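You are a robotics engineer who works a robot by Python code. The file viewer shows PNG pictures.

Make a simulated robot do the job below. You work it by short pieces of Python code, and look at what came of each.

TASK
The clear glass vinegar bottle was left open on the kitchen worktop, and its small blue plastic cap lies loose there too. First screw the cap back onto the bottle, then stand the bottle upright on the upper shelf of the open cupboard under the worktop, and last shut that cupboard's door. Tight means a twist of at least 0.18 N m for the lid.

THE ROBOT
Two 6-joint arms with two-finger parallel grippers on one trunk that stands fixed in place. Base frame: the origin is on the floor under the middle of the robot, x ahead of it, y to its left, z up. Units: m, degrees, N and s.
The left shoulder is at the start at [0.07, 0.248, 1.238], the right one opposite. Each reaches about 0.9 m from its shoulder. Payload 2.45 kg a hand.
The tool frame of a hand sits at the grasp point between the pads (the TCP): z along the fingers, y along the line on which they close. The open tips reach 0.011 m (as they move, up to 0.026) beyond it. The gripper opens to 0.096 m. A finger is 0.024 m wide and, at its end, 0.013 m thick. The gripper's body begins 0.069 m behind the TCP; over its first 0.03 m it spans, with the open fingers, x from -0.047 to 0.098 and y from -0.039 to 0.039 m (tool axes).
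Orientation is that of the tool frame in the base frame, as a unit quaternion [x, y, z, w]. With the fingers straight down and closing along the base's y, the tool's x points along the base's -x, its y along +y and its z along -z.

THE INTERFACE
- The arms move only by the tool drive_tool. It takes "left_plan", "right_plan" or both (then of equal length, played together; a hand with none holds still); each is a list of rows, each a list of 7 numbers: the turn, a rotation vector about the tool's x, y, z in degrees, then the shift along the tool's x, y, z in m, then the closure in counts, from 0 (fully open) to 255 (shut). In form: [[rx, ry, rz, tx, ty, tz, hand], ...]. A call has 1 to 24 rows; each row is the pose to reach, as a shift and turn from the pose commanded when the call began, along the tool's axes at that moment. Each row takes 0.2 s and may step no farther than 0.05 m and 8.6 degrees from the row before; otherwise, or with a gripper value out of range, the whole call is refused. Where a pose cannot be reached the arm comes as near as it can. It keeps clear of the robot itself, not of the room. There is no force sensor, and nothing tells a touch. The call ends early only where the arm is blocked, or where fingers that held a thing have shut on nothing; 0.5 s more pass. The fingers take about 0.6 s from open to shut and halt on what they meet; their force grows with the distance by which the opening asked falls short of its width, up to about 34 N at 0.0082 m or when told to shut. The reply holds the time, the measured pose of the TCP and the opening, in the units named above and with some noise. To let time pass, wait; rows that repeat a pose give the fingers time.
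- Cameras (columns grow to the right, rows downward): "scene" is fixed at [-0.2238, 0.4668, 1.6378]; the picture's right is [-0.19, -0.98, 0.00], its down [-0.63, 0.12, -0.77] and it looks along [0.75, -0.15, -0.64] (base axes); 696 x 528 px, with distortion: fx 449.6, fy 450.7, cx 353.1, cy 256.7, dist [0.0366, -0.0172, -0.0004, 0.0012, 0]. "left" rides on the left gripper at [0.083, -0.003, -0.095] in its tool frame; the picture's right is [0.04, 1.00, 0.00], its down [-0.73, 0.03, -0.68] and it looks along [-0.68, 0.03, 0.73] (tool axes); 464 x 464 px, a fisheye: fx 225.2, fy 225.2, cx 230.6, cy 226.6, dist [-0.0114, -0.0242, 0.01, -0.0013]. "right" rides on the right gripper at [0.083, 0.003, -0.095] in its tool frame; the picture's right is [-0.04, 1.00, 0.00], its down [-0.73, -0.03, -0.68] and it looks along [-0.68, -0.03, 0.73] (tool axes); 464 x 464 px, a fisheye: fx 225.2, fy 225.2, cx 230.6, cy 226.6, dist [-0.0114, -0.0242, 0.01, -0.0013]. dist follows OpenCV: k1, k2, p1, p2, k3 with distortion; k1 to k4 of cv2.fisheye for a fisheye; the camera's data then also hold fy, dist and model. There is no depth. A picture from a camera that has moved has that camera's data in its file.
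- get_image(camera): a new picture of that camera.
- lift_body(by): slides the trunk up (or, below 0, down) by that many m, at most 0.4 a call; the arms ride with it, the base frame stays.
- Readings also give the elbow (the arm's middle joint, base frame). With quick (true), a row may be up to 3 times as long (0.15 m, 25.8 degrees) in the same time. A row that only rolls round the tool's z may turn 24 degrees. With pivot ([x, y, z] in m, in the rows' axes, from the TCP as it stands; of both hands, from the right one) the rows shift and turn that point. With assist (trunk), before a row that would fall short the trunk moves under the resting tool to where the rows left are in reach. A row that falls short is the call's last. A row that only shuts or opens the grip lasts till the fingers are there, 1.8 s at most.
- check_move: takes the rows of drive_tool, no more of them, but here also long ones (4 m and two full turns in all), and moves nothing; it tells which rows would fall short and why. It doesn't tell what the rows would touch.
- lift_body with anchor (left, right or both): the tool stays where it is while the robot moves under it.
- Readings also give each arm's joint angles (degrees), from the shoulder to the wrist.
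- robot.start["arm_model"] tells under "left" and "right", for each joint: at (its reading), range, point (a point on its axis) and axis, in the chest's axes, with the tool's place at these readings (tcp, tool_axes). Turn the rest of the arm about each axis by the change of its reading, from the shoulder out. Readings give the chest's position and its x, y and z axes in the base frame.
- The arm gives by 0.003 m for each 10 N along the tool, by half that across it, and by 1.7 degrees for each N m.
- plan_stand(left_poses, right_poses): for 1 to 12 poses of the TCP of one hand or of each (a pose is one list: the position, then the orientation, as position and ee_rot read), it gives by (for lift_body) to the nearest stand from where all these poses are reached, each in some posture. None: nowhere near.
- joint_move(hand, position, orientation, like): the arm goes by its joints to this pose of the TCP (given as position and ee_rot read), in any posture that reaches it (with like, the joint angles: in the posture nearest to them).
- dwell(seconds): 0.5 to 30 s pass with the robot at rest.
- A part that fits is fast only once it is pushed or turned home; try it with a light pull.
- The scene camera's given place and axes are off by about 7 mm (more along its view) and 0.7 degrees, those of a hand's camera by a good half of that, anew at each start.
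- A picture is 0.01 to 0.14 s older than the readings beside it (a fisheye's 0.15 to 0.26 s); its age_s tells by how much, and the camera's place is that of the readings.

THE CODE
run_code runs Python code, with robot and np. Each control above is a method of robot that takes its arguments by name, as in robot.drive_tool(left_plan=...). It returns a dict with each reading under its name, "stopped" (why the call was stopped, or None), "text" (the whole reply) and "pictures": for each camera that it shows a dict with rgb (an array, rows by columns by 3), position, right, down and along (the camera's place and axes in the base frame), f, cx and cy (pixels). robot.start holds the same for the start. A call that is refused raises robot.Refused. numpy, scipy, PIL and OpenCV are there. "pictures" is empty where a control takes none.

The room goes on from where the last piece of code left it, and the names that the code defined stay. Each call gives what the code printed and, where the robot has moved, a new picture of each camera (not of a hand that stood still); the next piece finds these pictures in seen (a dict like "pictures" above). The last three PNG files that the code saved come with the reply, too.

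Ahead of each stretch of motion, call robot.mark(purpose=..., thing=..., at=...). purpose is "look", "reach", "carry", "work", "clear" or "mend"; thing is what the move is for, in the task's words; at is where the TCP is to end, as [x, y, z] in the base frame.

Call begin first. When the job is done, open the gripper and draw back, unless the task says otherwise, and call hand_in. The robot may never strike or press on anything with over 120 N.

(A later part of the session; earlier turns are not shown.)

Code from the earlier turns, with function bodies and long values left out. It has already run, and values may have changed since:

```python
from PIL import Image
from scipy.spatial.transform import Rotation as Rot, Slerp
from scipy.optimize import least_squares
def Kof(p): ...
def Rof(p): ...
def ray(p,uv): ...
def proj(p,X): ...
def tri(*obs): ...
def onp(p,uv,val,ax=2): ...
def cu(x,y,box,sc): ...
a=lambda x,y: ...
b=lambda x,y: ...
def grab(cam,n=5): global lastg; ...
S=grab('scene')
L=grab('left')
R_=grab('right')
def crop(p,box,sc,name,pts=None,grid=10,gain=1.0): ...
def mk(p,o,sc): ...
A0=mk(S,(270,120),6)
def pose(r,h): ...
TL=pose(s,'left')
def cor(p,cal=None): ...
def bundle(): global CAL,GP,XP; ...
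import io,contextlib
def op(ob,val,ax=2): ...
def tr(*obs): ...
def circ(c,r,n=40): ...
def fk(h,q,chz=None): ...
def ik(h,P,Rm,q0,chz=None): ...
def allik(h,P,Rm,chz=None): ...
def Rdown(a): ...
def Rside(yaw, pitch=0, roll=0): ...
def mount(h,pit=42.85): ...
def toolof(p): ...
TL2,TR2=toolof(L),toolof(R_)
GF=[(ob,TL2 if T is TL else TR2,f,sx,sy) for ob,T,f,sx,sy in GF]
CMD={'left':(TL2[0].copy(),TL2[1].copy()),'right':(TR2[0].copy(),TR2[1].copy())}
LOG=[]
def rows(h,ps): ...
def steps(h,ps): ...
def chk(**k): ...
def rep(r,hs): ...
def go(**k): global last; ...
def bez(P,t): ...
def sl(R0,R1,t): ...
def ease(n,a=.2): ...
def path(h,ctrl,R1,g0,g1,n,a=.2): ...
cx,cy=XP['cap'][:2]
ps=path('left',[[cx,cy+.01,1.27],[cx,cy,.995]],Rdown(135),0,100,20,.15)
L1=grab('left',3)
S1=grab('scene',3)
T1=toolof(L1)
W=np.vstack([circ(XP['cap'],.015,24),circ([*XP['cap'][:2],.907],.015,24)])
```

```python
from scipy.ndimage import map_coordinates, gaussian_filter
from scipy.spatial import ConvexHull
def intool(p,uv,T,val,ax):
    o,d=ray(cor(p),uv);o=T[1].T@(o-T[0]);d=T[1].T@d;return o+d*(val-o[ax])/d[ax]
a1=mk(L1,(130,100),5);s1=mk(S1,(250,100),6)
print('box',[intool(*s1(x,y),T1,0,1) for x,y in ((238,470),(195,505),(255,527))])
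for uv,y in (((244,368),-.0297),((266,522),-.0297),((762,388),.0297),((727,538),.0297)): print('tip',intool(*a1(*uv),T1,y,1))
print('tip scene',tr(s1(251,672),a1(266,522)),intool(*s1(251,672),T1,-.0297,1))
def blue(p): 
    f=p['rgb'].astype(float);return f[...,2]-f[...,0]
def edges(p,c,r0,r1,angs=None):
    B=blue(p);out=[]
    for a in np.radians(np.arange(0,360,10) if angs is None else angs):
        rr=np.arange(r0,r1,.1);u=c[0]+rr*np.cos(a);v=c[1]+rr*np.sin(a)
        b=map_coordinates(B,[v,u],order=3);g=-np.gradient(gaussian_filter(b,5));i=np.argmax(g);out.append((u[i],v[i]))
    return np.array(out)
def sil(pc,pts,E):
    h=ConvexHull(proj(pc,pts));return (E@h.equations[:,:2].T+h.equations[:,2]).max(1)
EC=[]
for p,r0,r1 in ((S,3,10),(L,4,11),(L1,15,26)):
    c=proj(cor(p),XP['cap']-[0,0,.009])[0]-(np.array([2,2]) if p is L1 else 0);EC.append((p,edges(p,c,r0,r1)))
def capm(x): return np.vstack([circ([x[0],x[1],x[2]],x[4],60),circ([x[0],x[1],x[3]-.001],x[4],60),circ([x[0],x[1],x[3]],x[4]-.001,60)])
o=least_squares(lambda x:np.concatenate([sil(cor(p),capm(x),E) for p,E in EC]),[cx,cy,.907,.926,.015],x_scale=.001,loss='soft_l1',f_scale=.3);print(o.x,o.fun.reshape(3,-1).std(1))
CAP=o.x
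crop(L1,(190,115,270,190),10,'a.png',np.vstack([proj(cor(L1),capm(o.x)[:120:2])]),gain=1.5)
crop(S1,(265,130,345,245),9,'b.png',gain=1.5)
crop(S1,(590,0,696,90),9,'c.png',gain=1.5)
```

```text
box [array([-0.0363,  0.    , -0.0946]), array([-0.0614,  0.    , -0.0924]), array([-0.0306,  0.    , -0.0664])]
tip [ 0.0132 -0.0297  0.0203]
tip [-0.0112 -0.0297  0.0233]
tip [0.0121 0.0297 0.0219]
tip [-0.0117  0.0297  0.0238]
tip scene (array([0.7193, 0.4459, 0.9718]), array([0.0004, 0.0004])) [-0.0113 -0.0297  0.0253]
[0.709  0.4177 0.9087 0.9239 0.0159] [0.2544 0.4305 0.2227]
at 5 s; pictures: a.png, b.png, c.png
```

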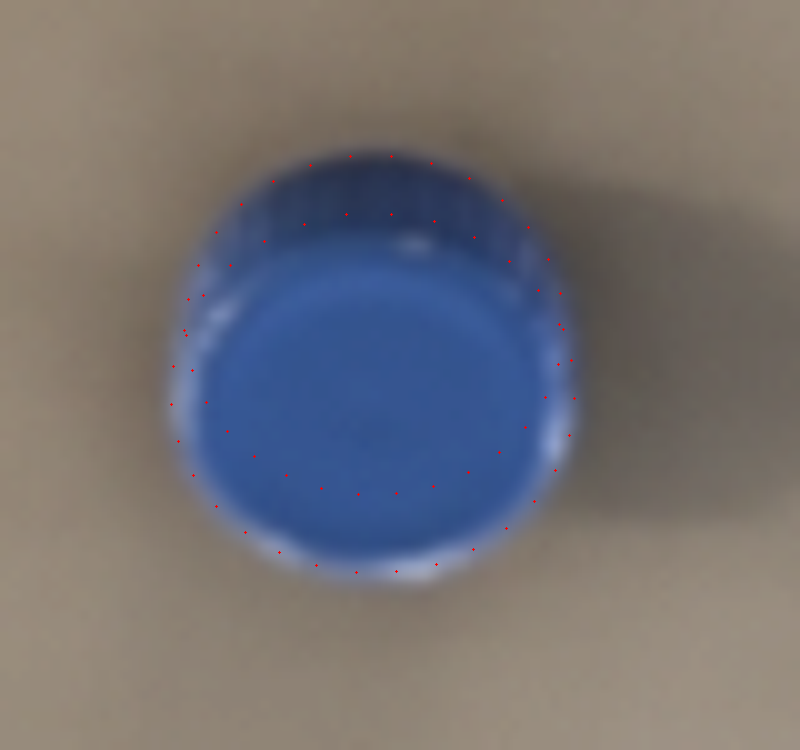

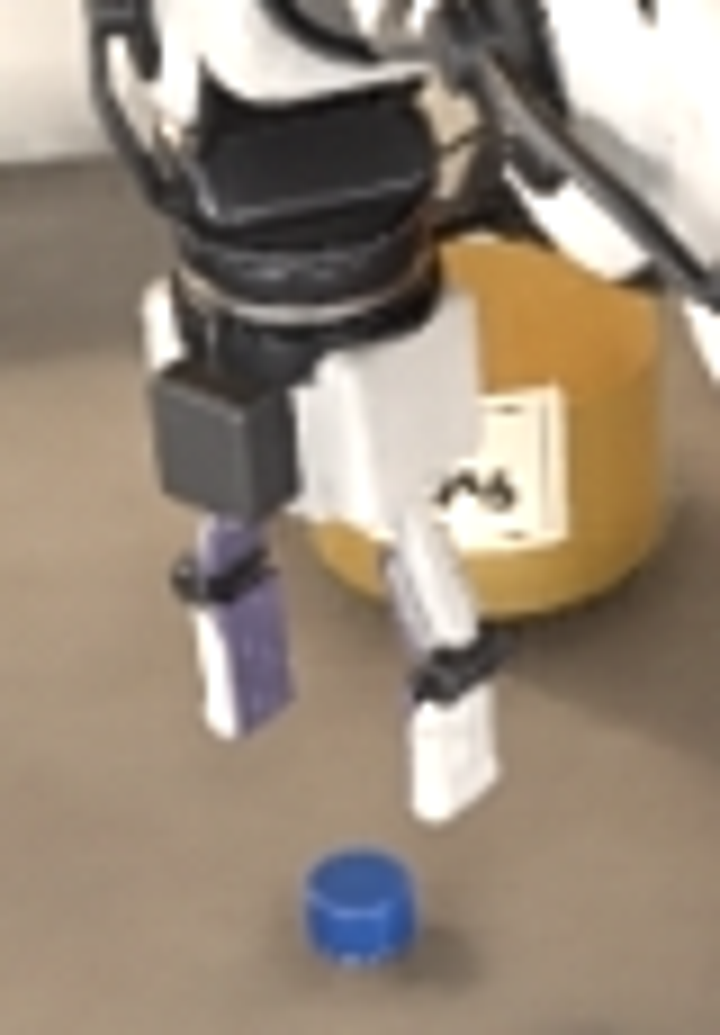

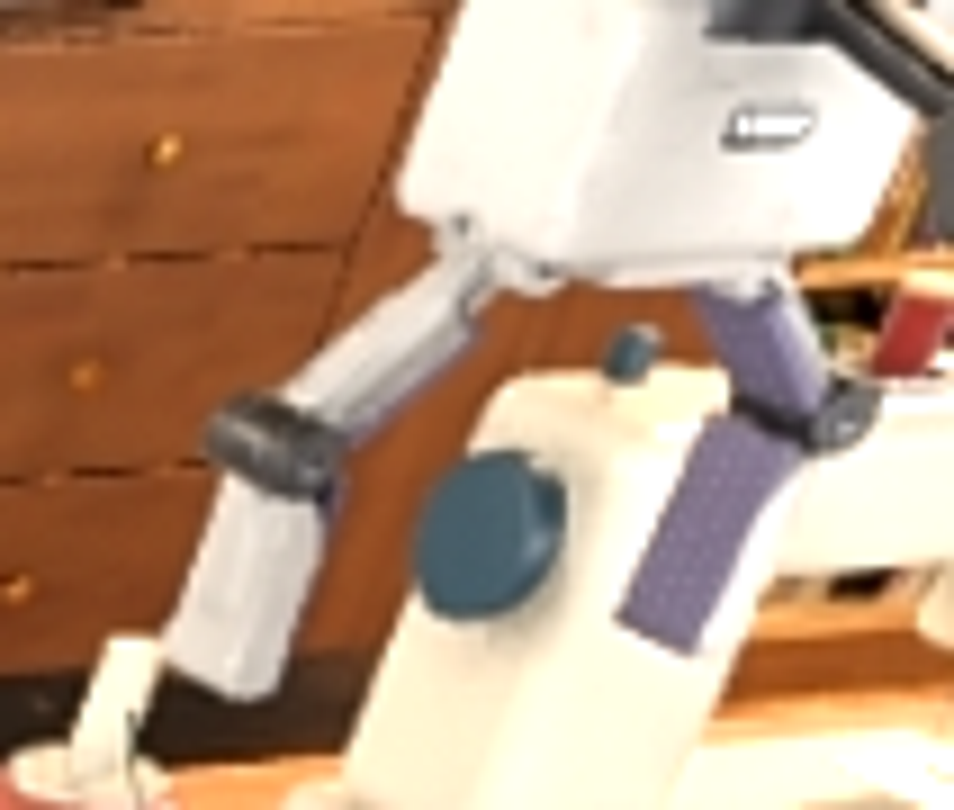

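```python
cx,cy=.7092,.4180
go(left=path('left',[[cx,cy,.9365]],Rdown(135),100,125,5,.4))
L2=grab('left',3);S2=grab('scene',3);T2=toolof(L2);print(T2[0]-CMD['left'][0],np.degrees(Rot.from_matrix(T2[1]@CMD['left'][1].T).as_rotvec()))
crop(L2,(160,130,300,260),7,'a.png',proj(cor(L2),capm(CAP)[:120:2]),gain=1.5)
crop(S2,(275,185,335,250),12,'b.png',gain=1.3)
```

```text
t 6.6 stopped None chest [0.0057, 0.0014, 1.2382]
left [0.7077 0.4203 0.9369] err [-0.0015  0.0023  0.0004] [ 0.17 -0.19 -0.13] w 0.0488 q [102.4, 15.9, 0.0, 43.8, -4.0, -57.8, 121.5]
[-0.0011  0.0026  0.0009] [ 0.0609 -0.1374 -0.1642]
at 7 s; pictures: scene, left, a.png, b.png
```

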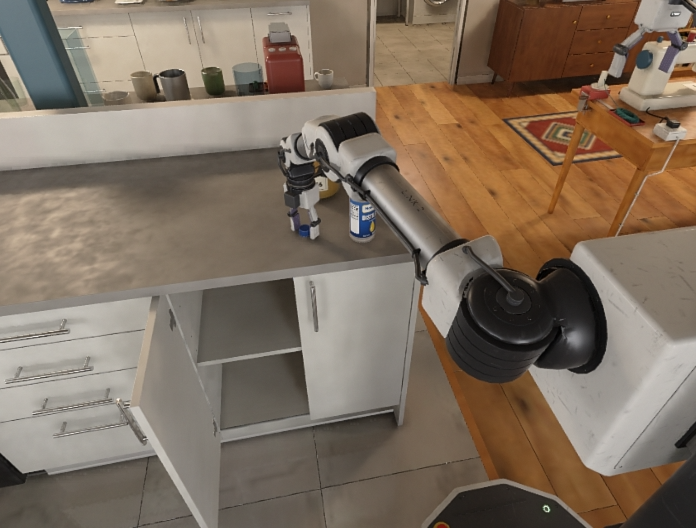

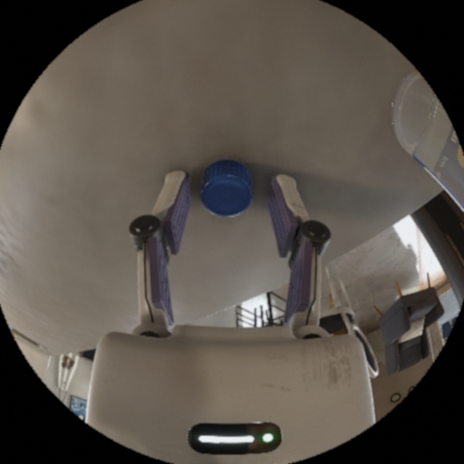

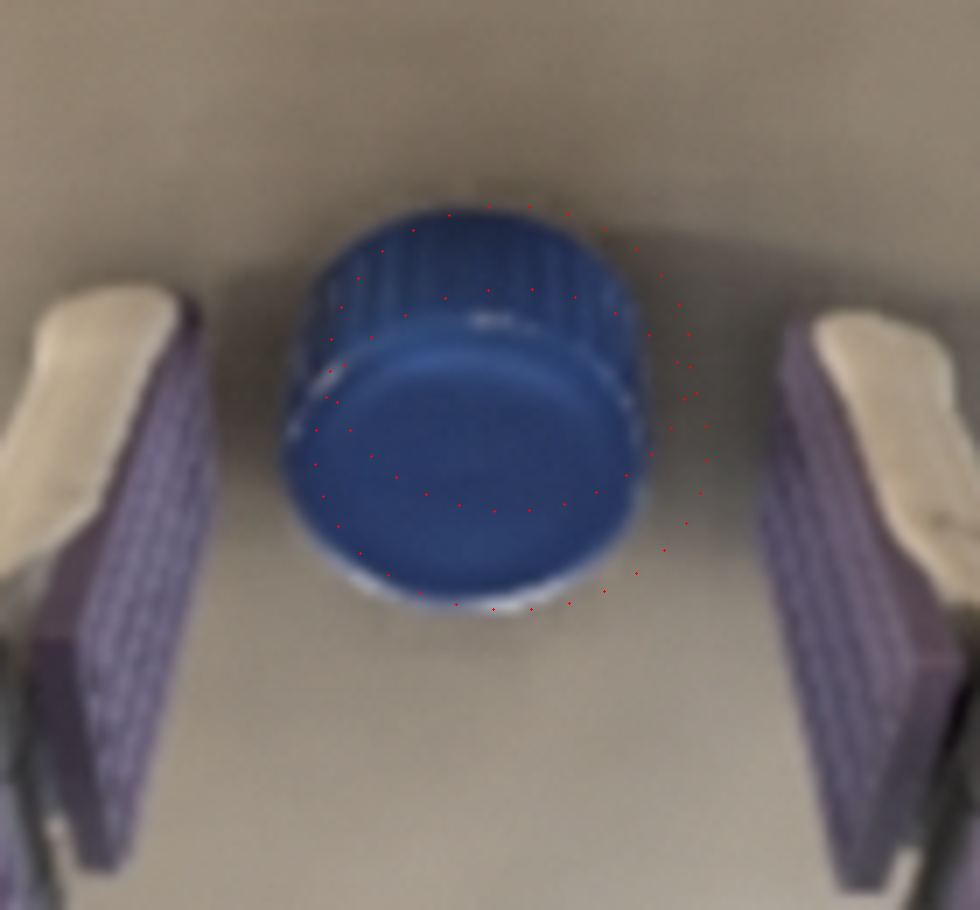

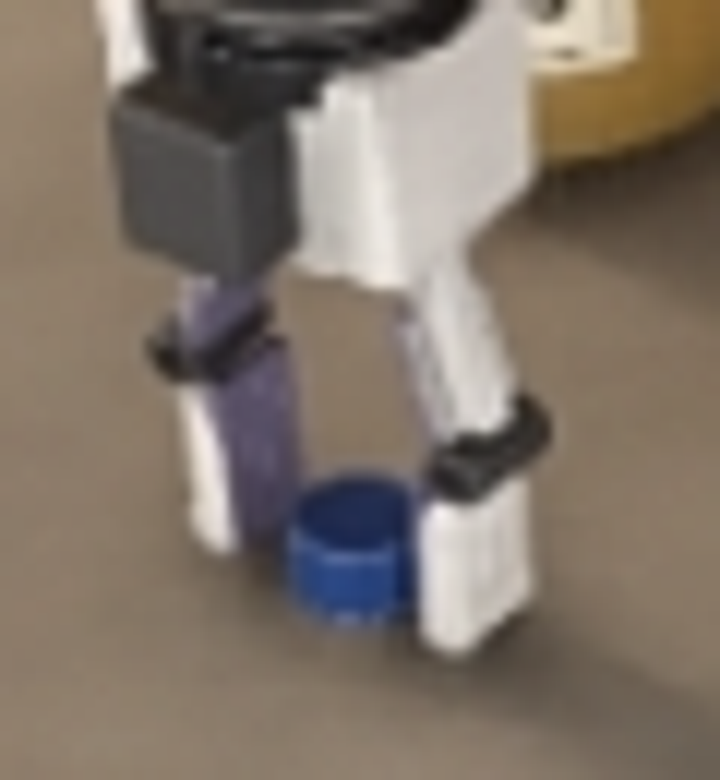

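```python
for i in range(3):
    g=robot.get_image(camera='left');p=g['pictures']['left'];print(p['position'],p['age_s'],g.get('clock'))
E2=edges(L2,(226.3,187.5),20,34);E1=EC[2][1]
print(np.ptp(E1,axis=0),np.ptp(E2,axis=0))
def toolcam(p):
    m,M=mount(p['cam']);q=dict(p);q['position']=m;q['right'],q['down'],q['along']=M.T;return cor(q)
def capt(x,r): return np.vstack([circ([x[0],x[1],x[2]+x[3]],r,60),circ([x[0],x[1],x[2]+.001],r,60),circ([x[0],x[1],x[2]],r-.001,60)])
for r in (.015,.0155,.016,.0165):
    for E in (E1,E2):
        o=least_squares(lambda x:sil(toolcam(L2),capt(x,r),E),[0,0,.04,.017],x_scale=.001,loss='soft_l1',f_scale=.3);print(r,o.x,o.fun.std().round(2),end=' | ')
    print()
s2=mk(S2,(275,185),12);a2=mk(L2,(160,130),7)
print('tip pred',proj(cor(S2),T2[0]+T2[1]@[-.0117,-.0244,.0245]),s2(233,551)[1])
print('cap ray',[intool(*A0(210,648),T2,z,2) for z in (.010,.013,.016,.019)])
print([intool(*a2(*uv),T2,y,1) for uv,y in (((203,305),-.0244),((218,500),-.0244),((787,328),.0244),((755,515),.0244))])
crop(L2,(190,150,265,225),12,'a.png',E2,gain=1.5)
crop(L1,(190,115,265,190),12,'b.png',E1,gain=1.5)
```

```text
[0.7687 0.364  1.0325] 0.226 None
[0.7687 0.364  1.0325] 0.226 None
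[0.7687 0.364  1.0325] 0.226 None
[39.8847 42.    ] [52.9853 56.9   ]
0.015 [ 0.0049 -0.0026  0.0633  0.0151] 0.21 | 0.015 [ 0.0033 -0.0024  0.0121  0.0169] 0.38 | 
0.0155 [ 0.0025 -0.0025  0.0685  0.0156] 0.21 | 0.0155 [ 0.0009 -0.0024  0.0155  0.0174] 0.38 | 
0.016 [ 0.0001 -0.0025  0.0736  0.0161] 0.21 | 0.016 [-0.0016 -0.0023  0.0189  0.0179] 0.38 | 
0.0165 [-0.0022 -0.0025  0.0787  0.0165] 0.21 | 0.0165 [-0.004  -0.0023  0.0224  0.0184] 0.38 | 
tip pred [[293.3965 230.6462]] [293.9583 230.4583]
cap ray [array([0.0005, 0.0041, 0.01  ]), array([0.0034, 0.0015, 0.013 ]), array([ 0.0063, -0.0011,  0.016 ]), array([ 0.0092, -0.0037,  0.019 ])]
[array([ 0.0115, -0.0244,  0.0234]), array([-0.0088, -0.0244,  0.0235]), array([0.0105, 0.0244, 0.0248]), array([-0.0093,  0.0244,  0.0245])]
at 7 s; pictures: a.png, b.png
```

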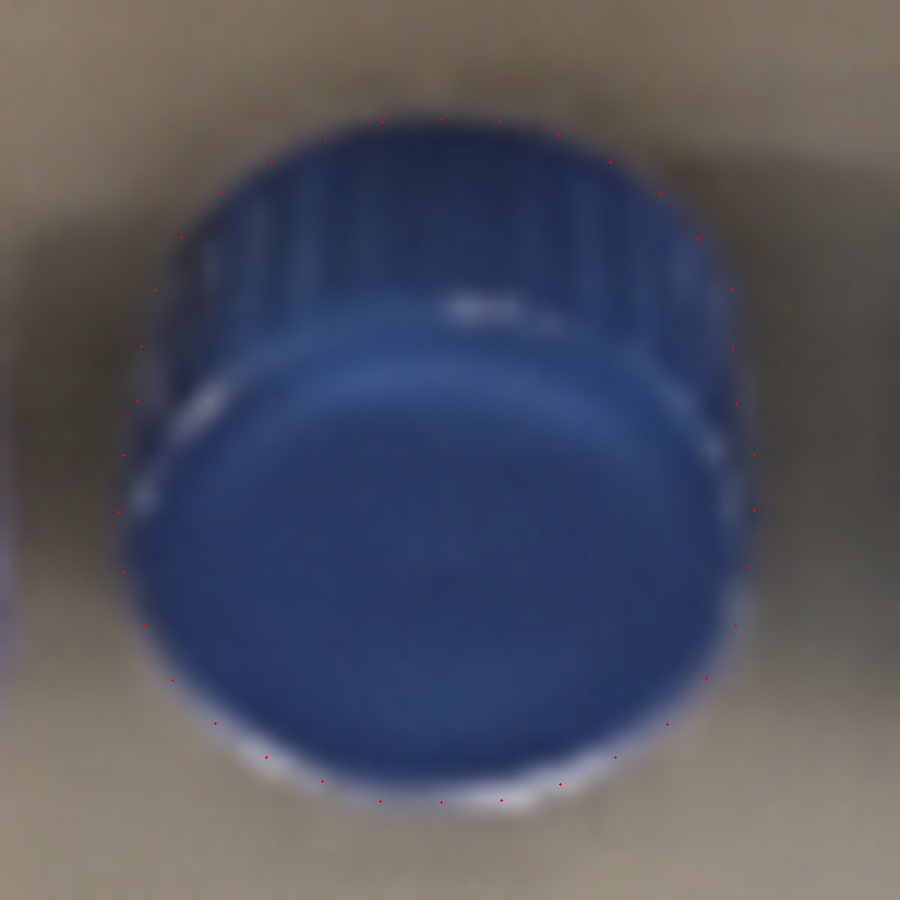

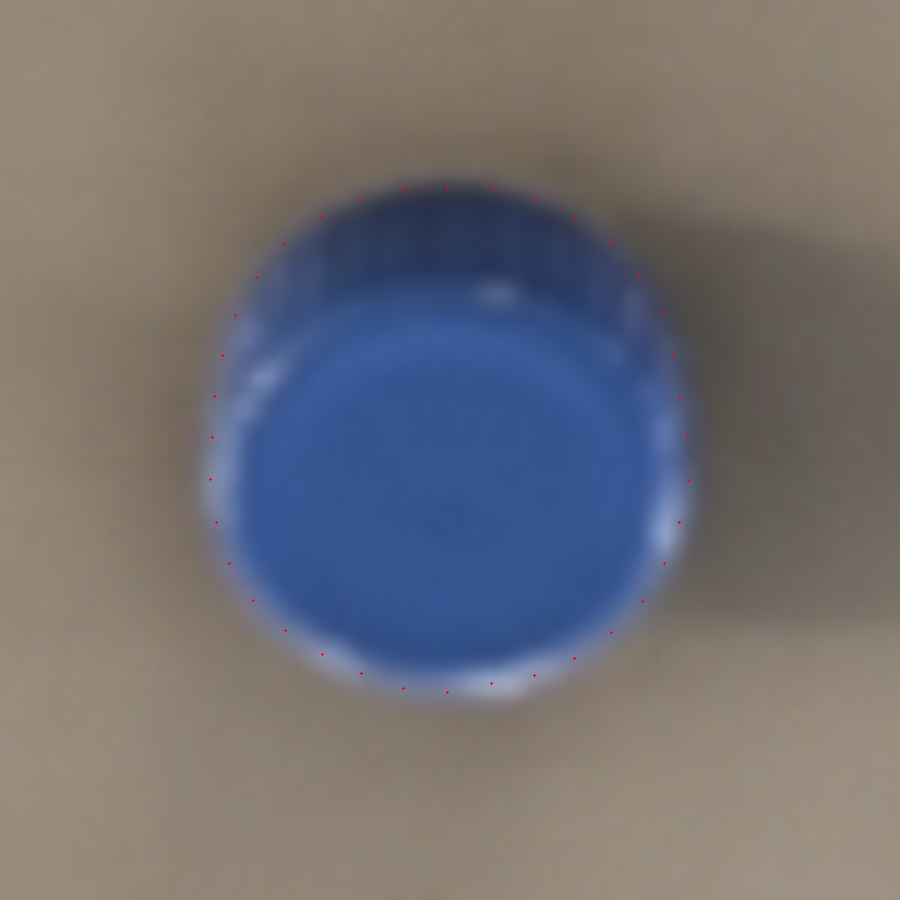

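```python
p0,R0=CMD['left'];pg=p0+R0@[.0025,-.002,.0005]
go(left=[(pg,R0,135),(pg,R0,160),(pg,R0,255)])
L3=grab('left',3);S3=grab('scene',3)
crop(L3,(160,130,300,260),7,'a.png',gain=1.5)
crop(S3,(275,185,335,250),12,'b.png',gain=1.3)
```

```text
t 7.6 stopped None chest [0.0058, 0.0015, 1.2382]
left [0.7116 0.4187 0.9375] err [-0.0008  0.0011  0.0015] [ 0.11 -0.04 -0.18] w 0.0312 q [101.5, 15.7, 0.0, 41.8, -3.6, -59.1, 121.3]
at 8 s; pictures: scene, left, a.png, b.png
```

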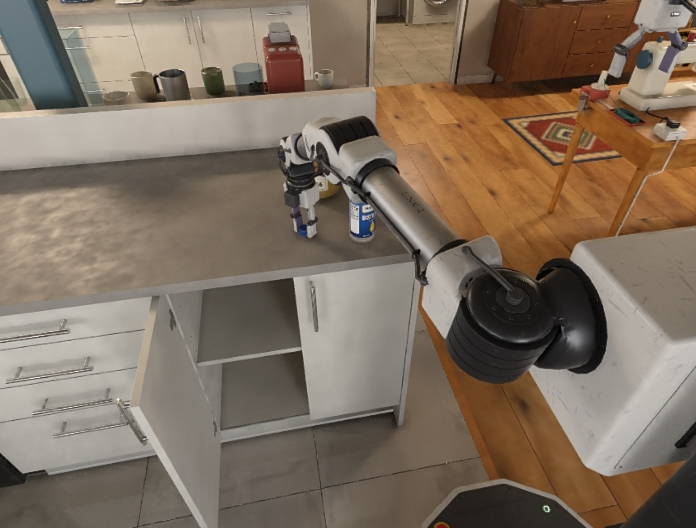

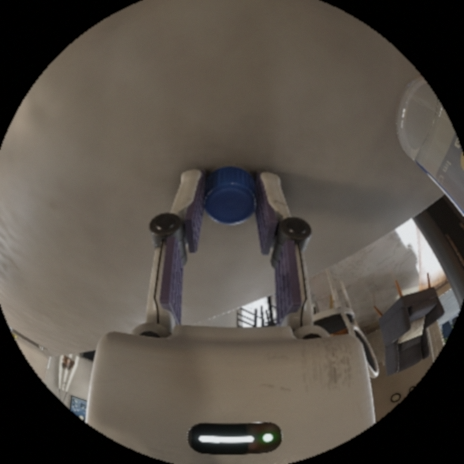

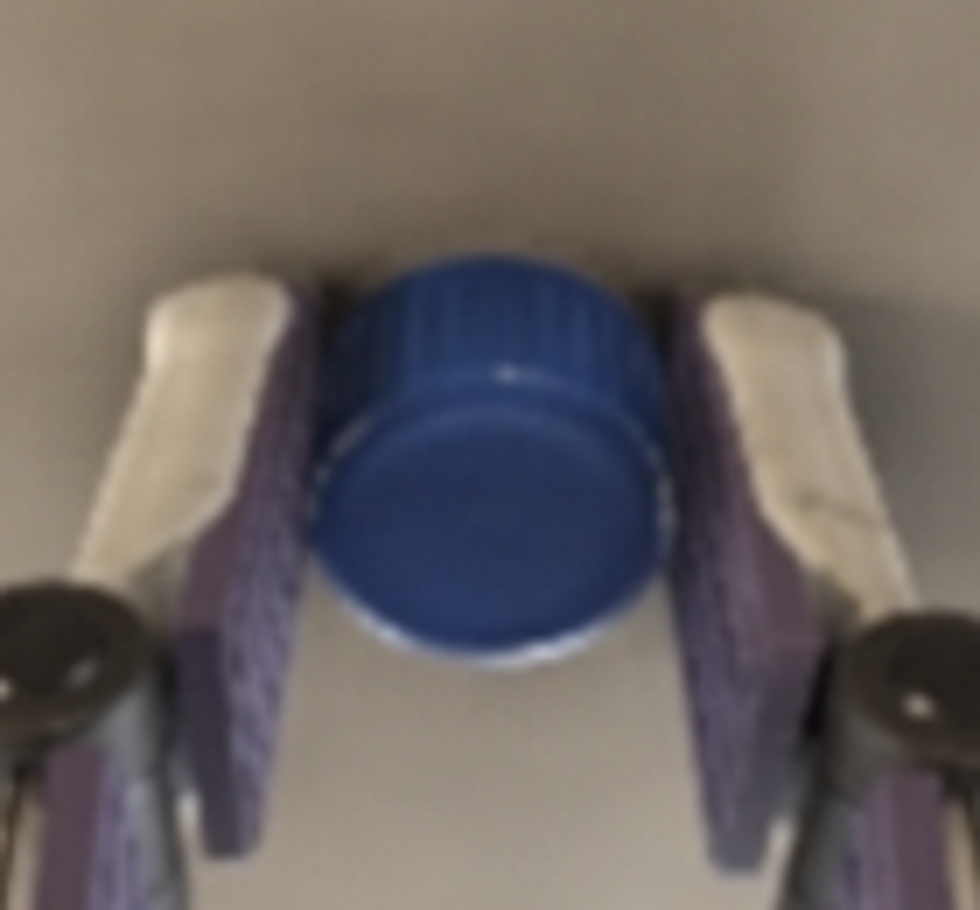

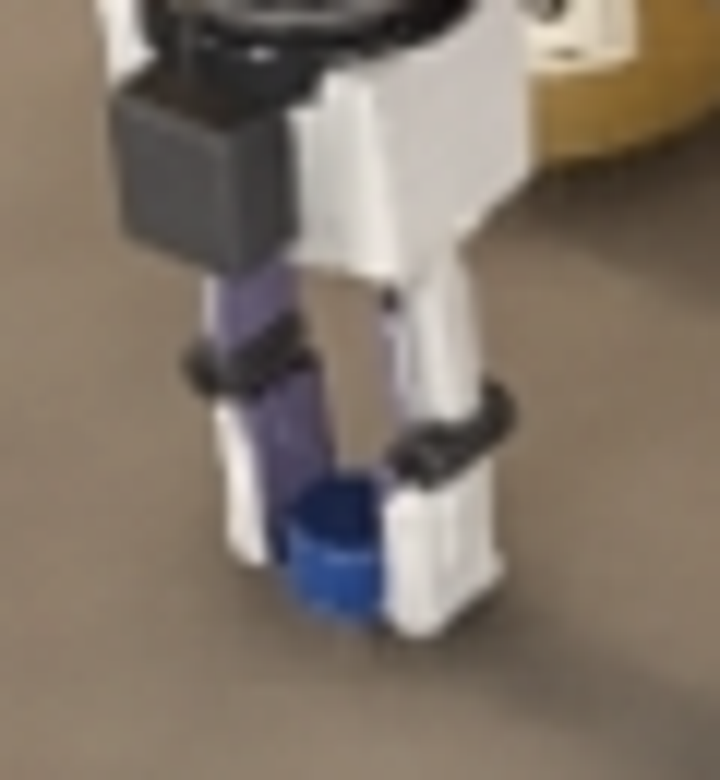

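```python
ANG=list(range(30,151,8))+list(range(225,316,8))
E3=edges(L3,(230,195),22,34,ANG)
for r in (.015,.0155,.016):
    o=least_squares(lambda x:sil(toolcam(L3),capt(x,r),E3),[0,0,.02,.017],x_scale=.001,loss='soft_l1',f_scale=.3);print(r,o.x,o.fun.std().round(2))
tx,ty=.6703+.0025,.2740
ps=path('left',[[.712,.418,1.16],[.705,.39,1.27],[tx,ty,1.222]],Rdown(168),255,255,15,.25)
print(np.array([p for p,_,_ in ps]),steps('left',ps))
robot.mark(purpose='carry',thing='blue cap',at=[tx,ty,1.163])
go(left=ps)
L4=grab('left',3);S4=grab('scene',3);T4=toolof(L4)
crop(L4,(170,90,290,240),7,'a.png',gain=1.4)
crop(S4,(330,100,400,190),12,'b.png',gain=1.3)
```

```text
0.015 [-0.0012 -0.0002  0.0104  0.0188] 0.26
0.0155 [-0.0038 -0.0001  0.0137  0.0194] 0.26
0.016 [-0.0063  0.      0.0171  0.02  ] 0.26
[[0.7124 0.4176 0.9439]
 [0.7123 0.4175 0.967 ]
 [0.712  0.4167 1.0036]
 [0.7113 0.4144 1.0507]
 [0.7101 0.4101 1.0955]
 [0.7084 0.4036 1.1343]
 [0.706  0.3948 1.167 ]
 [0.7029 0.3834 1.1934]
 [0.699  0.3691 1.2132]
 [0.6942 0.3516 1.2263]
 [0.6885 0.3308 1.2326]
 [0.6823 0.3081 1.232 ]
 [0.6772 0.2899 1.2278]
 [0.6739 0.2781 1.2236]
 [0.6728 0.274  1.222 ]] (np.float64(0.047103677626840264), np.float64(2.928994082840242))
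t 11.4 stopped None chest [0.0056, -0.0005, 1.2383]
left [0.6698 0.2753 1.2226] err [-0.003   0.0013  0.0006] [ 0.22 -0.14  0.07] w 0.0312 q [135.4, 2.6, 0.0, 60.3, -2.2, -74.7, 166.8]
at 11 s; pictures: scene, left, a.png, b.png
```

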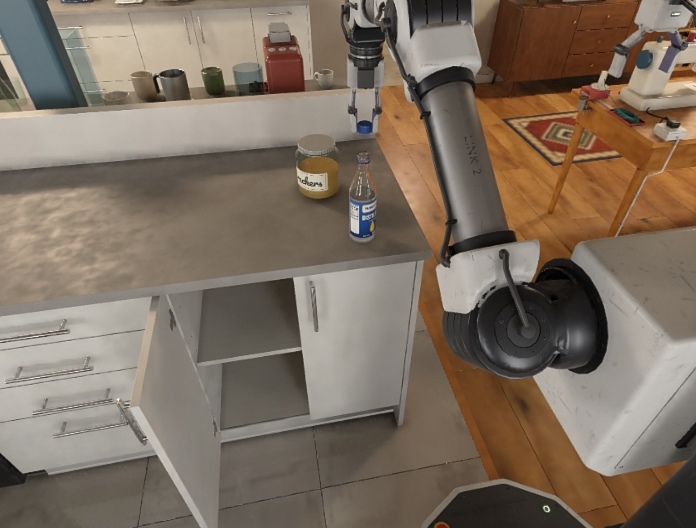

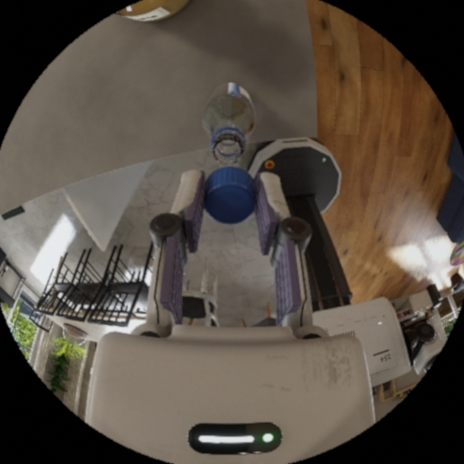

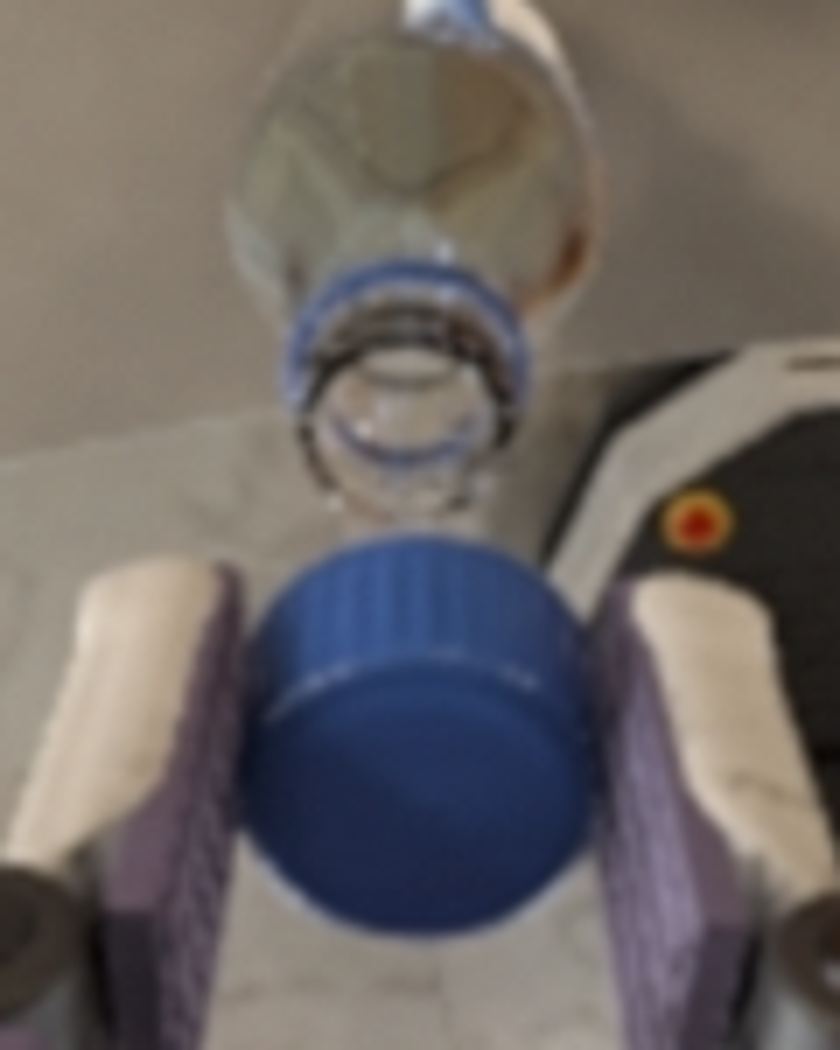

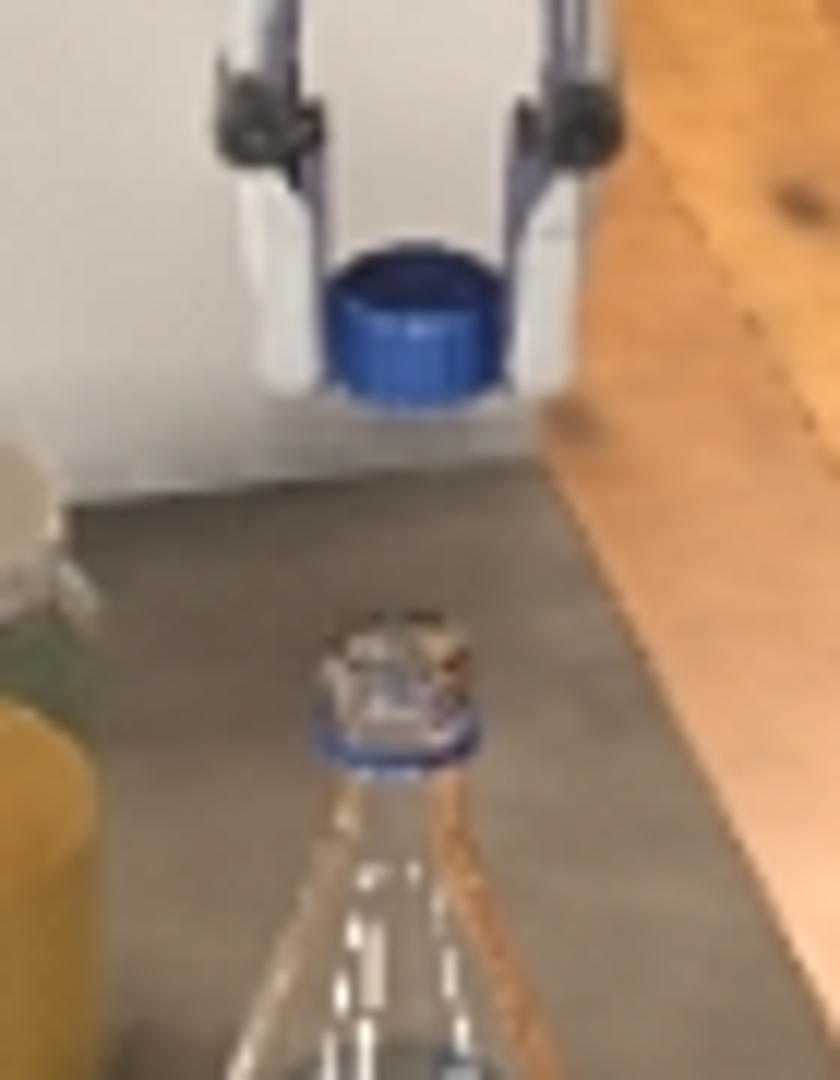

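```python
def measure(Lp,Sp,capc,ringc,save=True,ringL=range(175,366,8)):
    lc,sc=cor(Lp),cor(Sp)
    EcL=edges(Lp,(230,195),22,34,ANG)
    EcS=edges(Sp,proj(sc,capc)[0],4,10.5,list(range(40,141,10))+list(range(220,321,10)))
    cl=proj(lc,ringc)[0];rl=.0155*225/np.linalg.norm(lc['position']-ringc)
    ErL=edges(Lp,cl,rl-4,rl+5,list(ringL))
    ErS=edges(Sp,proj(sc,ringc)[0]-[0,1],2.5,9.5,list(range(0,181,12)))
    o=least_squares(lambda x:np.r_[sil(lc,capm(x)+[0,x[5],0],EcL),sil(sc,capm(x),EcS)],[*capc[:2],capc[2]-.009,capc[2]+.009,.0155,0],x_scale=.001,loss='soft_l1',f_scale=.3)
    o2=least_squares(lambda x:np.r_[sil(lc,circ(x[:3],x[3],60)+[0,x[4],0],ErL),sil(sc,circ(x[:3],x[3],60),ErS)],[*ringc,.0155,0],x_scale=.001,loss='soft_l1',f_scale=.3)
    print('cap',o.x,o.fun.std().round(2),'ring',o2.x,o2.fun.std().round(2))
    if save:
        crop(Lp,(190,115,270,235),8,'a.png',np.vstack([EcL,ErL]),gain=1.4)
        crop(Sp,(340,110,390,180),14,'b.png',np.vstack([EcS,ErS]),gain=1.3)
    return o.x,o2.x
c4,r4=measure(L4,S4,np.array([.669,.275,1.2]),np.array([.670,.275,1.119]))
l4=mk(L4,(170,90),7);s4=mk(S4,(330,100),12)
print('mouth',tr(l4(405,432),s4(402,648)),'T4',T4[0])
print('cap in tool',T4[1].T@(np.array([c4[0],c4[1]+c4[5],c4[2]])-T4[0]))
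ErL0=edges(L,proj(cor(L),r4[:3])[0],8,16,list(range(175,366,8)))
print('ring resid in start view',sil(cor(L),circ(r4[:3],r4[3],60),ErL0).round(1))
```

```text
cap [0.6683 0.2725 1.1954 1.2113 0.016  0.0006] 0.45 ring [ 0.6701  0.2759  1.1218  0.0163 -0.001 ] 0.15
mouth (array([0.6699, 0.2751, 1.14  ]), array([0.0001, 0.0001])) T4 [0.6708 0.2724 1.2249]
cap in tool [-0.0026 -0.0002  0.0295]
ring resid in start view [ 0.3  0.4  0.5  0.6  0.3 -0.  -0.3 -0.2 -0.4 -0.4 -0.3 -0.3 -0.4 -0.4 -0.4 -0.4 -0.4 -0.6 -0.6 -0.4 -0.4 -0.4 -0.1 -0. ]
at 11 s; pictures: a.png, b.png
```

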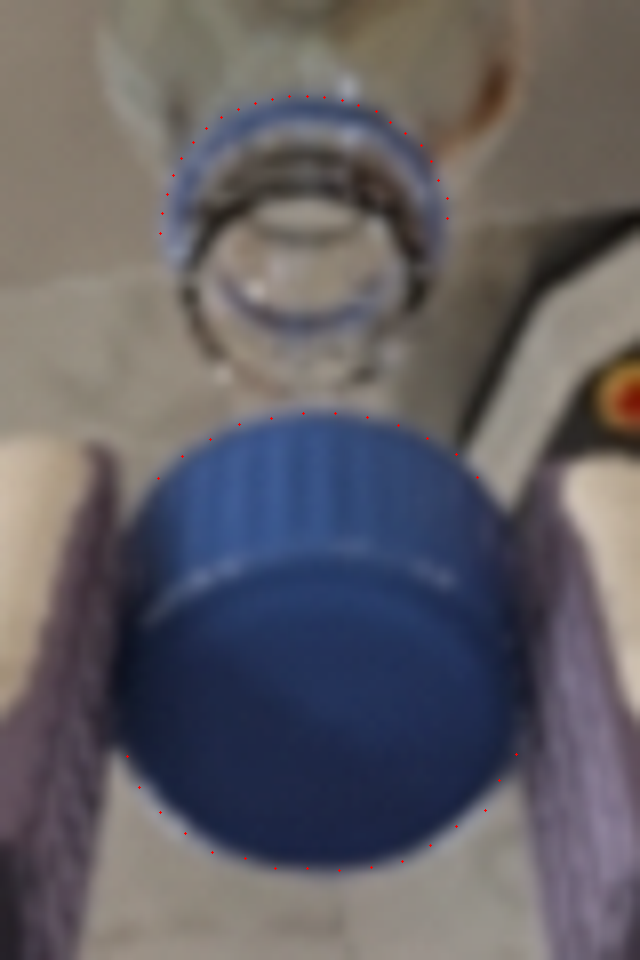

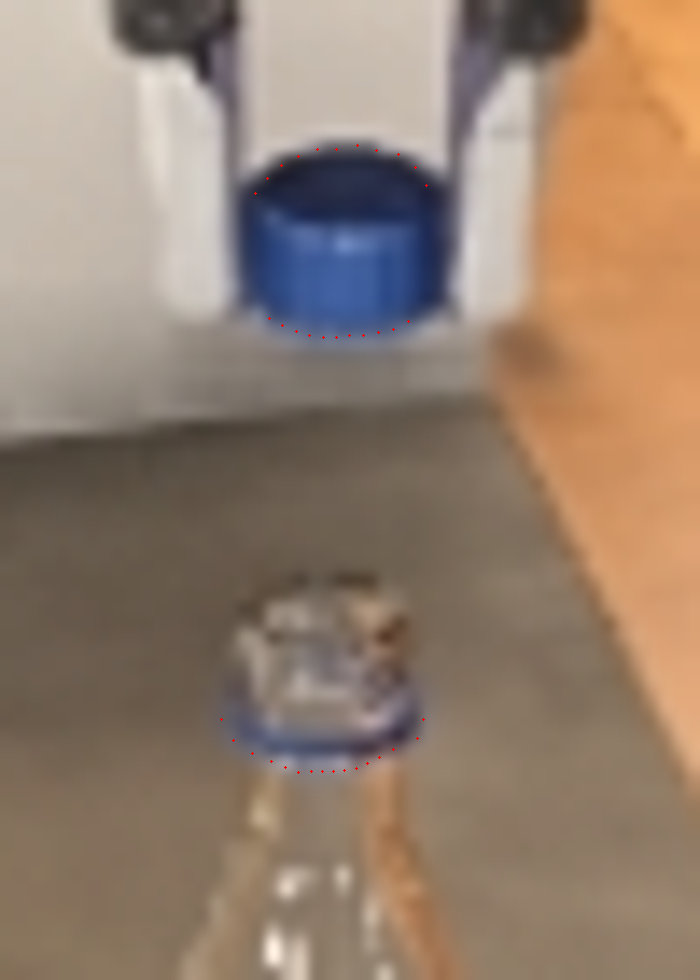

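```python
p0,R0=CMD['left']
go(left=path('left',[p0+[.0017,.0022,-.048]],R0,255,255,5,.4))
L5=grab('left',3);S5=grab('scene',3);T5=toolof(L5)
c5,r5=measure(L5,S5,np.array([.670,.275,1.155]),np.array([.670,.275,1.121]),ringL=range(200,341,8));print(T5[0])
```

```text
t 12.7 stopped None chest [0.0058, -0.0005, 1.2383]
left [0.6736 0.2765 1.1751] err [-0.0009  0.0003  0.0011] [ 0.11 -0.01  0.07] w 0.0312 q [132.9, 3.0, 0.0, 64.5, -2.5, -68.1, 166.8]
cap [ 0.6717  0.2771  1.1472  1.1651  0.0151 -0.0006] 0.4 ring [0.6707 0.2758 1.1212 0.0158 0.0001] 0.19
[0.6723 0.276  1.1755]
at 13 s; pictures: scene, left, a.png, b.png
```

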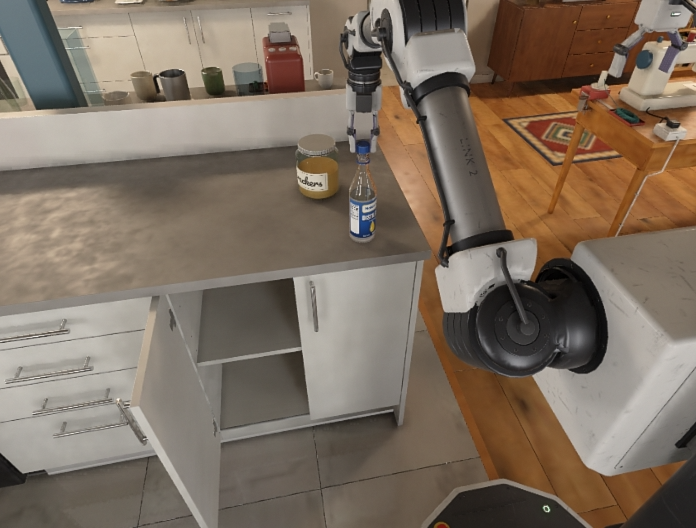

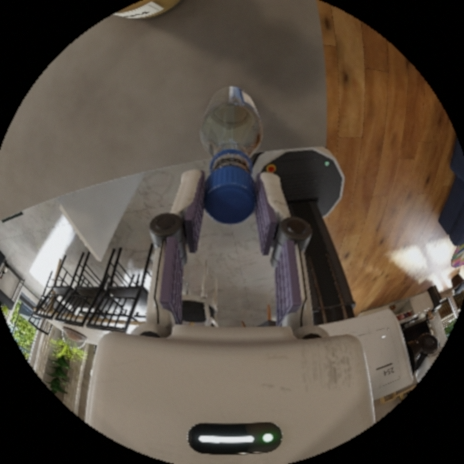

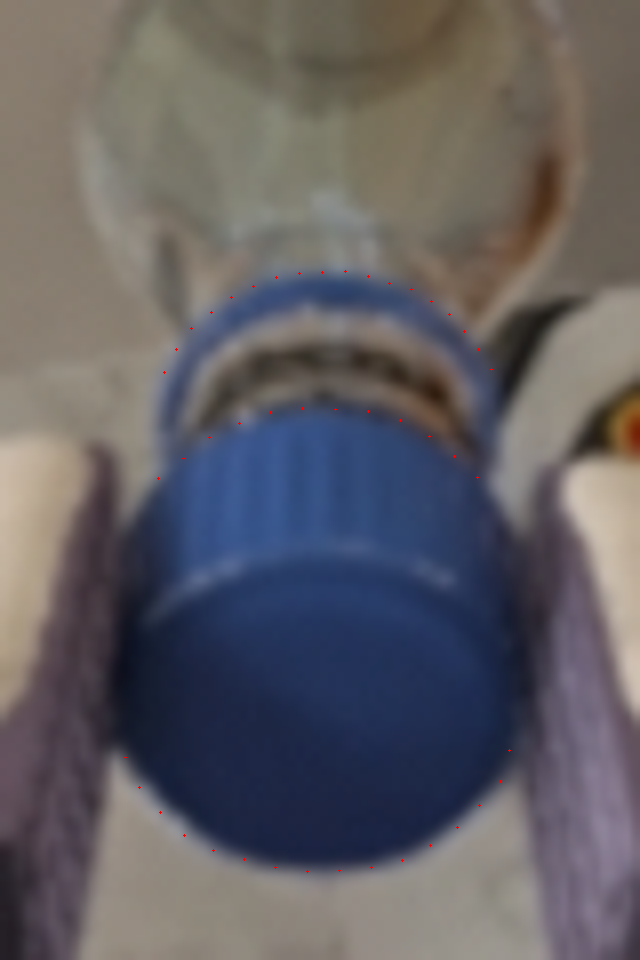

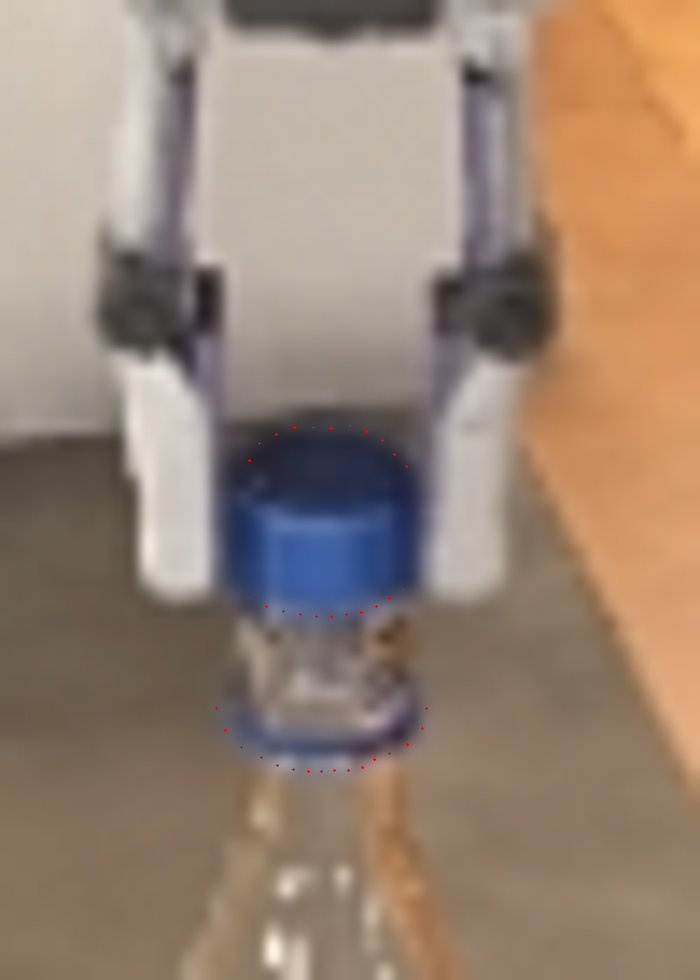

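```python
p0,R0=CMD['left']
go(left=[(p0+[-.0007,-.0007,-d],R0,255) for d in (.003,.007,.012,.017,.020)])
L6=grab('left',3);S6=grab('scene',3);T6=toolof(L6);print(T6[0])
crop(L6,(190,85,270,235),7,'a.png',gain=1.4)
crop(S6,(340,110,390,180),14,'b.png',gain=1.3)
```

```text
t 14.2 stopped None chest [0.0042, -0.0012, 1.2369]
left [0.6712 0.2771 1.1582] err [-0.0026  0.0016  0.0042] [ 0.1  -0.13  0.18] w 0.0312 q [131.9, 3.1, 0.0, 65.8, -2.2, -65.7, 166.7]
[0.6725 0.2767 1.1589]
at 14 s; pictures: scene, left, a.png, b.png
```

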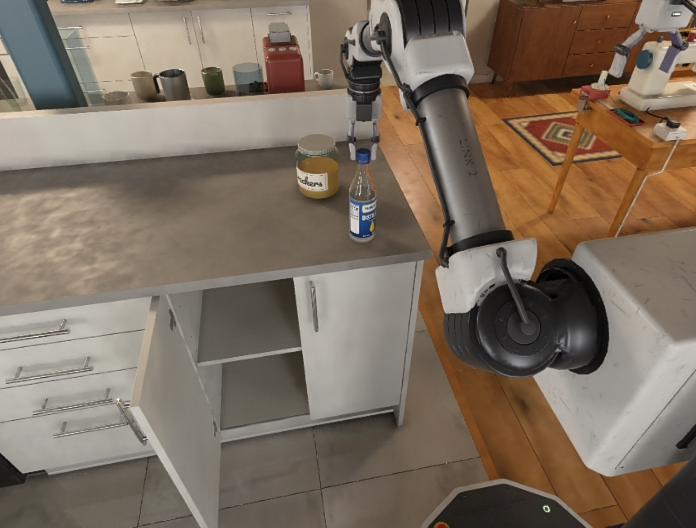

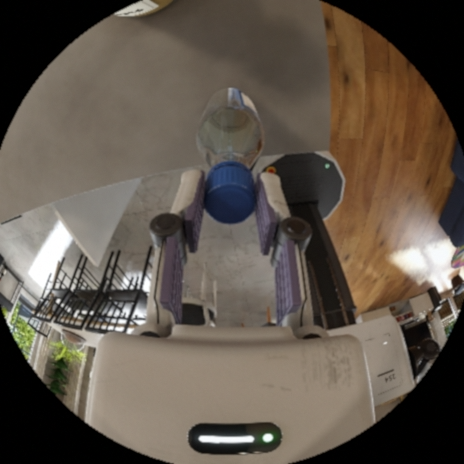

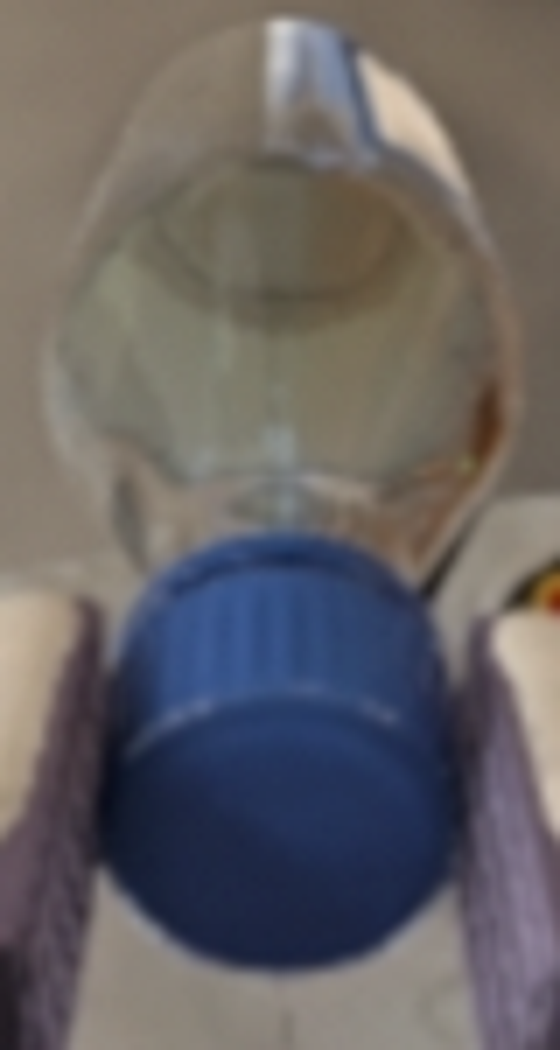

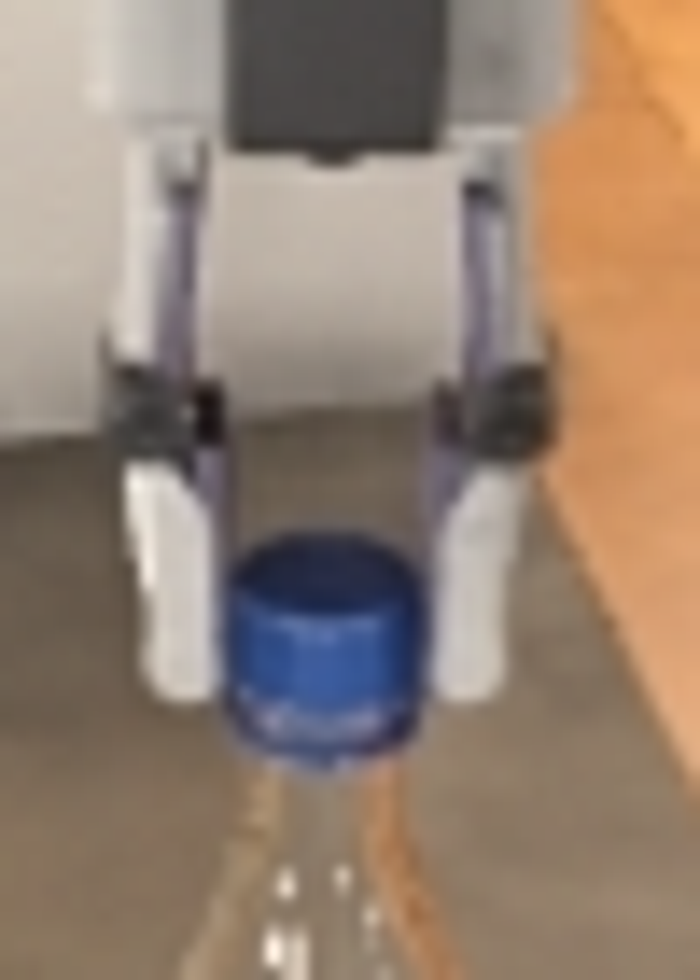

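```python
def twist(h,deg,piv,dz,n,g=255):
    global last
    p0,R0=CMD[h];piv=np.array(piv,float);e=ease(n,.15)
    try: last=robot.drive_tool(**{h+'_plan':[[0,0,float(deg*t),0,0,float(dz*t),g] for t in e]},pivot=piv.tolist())
    except robot.Refused as ex:
        print('refused',ex);dz=0
        last=robot.drive_tool(**{h+'_plan':[[0,0,float(deg*t),0,0,0,g] for t in e]},pivot=piv.tolist())
    R1=R0@Rot.from_euler('z',deg,degrees=True).as_matrix()
    CMD[h]=(p0+R0@(piv+[0,0,dz])-R1@piv,R1);rep(last,[h]);LOG.append(last)
    if last['stopped']:print(last['text'])
robot.mark(purpose='work',thing='blue cap',at=[.671,.2755,1.155])
twist('left',180,[-.0016,0,0],.001,12)
L7=grab('left',3);S7=grab('scene',3);print(toolof(L7)[0])
def strip(ps,box,sc,name,gain=1.3):
    ims=[np.array(Image.fromarray(np.clip(p['rgb']*gain,0,255).astype(np.uint8)).crop(box).resize(((box[2]-box[0])*sc,(box[3]-box[1])*sc),Image.BICUBIC)) for p in ps]
    Image.fromarray(np.hstack(ims)).save(name)
strip([L6,L7],(190,80,270,235),6,'a.png');strip([S6,S7],(338,130,388,250),9,'b.png')
```

```text
t 17.0 stopped None chest [0.0042, -0.0013, 1.2368]
left [0.6686 0.2765 1.1568] err [-0.0021  0.0003  0.0038] [-0.37 -0.19  0.41] w 0.0312 q [132.4, 3.2, 0.0, 67.2, -2.1, -64.7, -13.1]
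[0.6703 0.2763 1.1568]
at 17 s; pictures: scene, left, a.png, b.png
```

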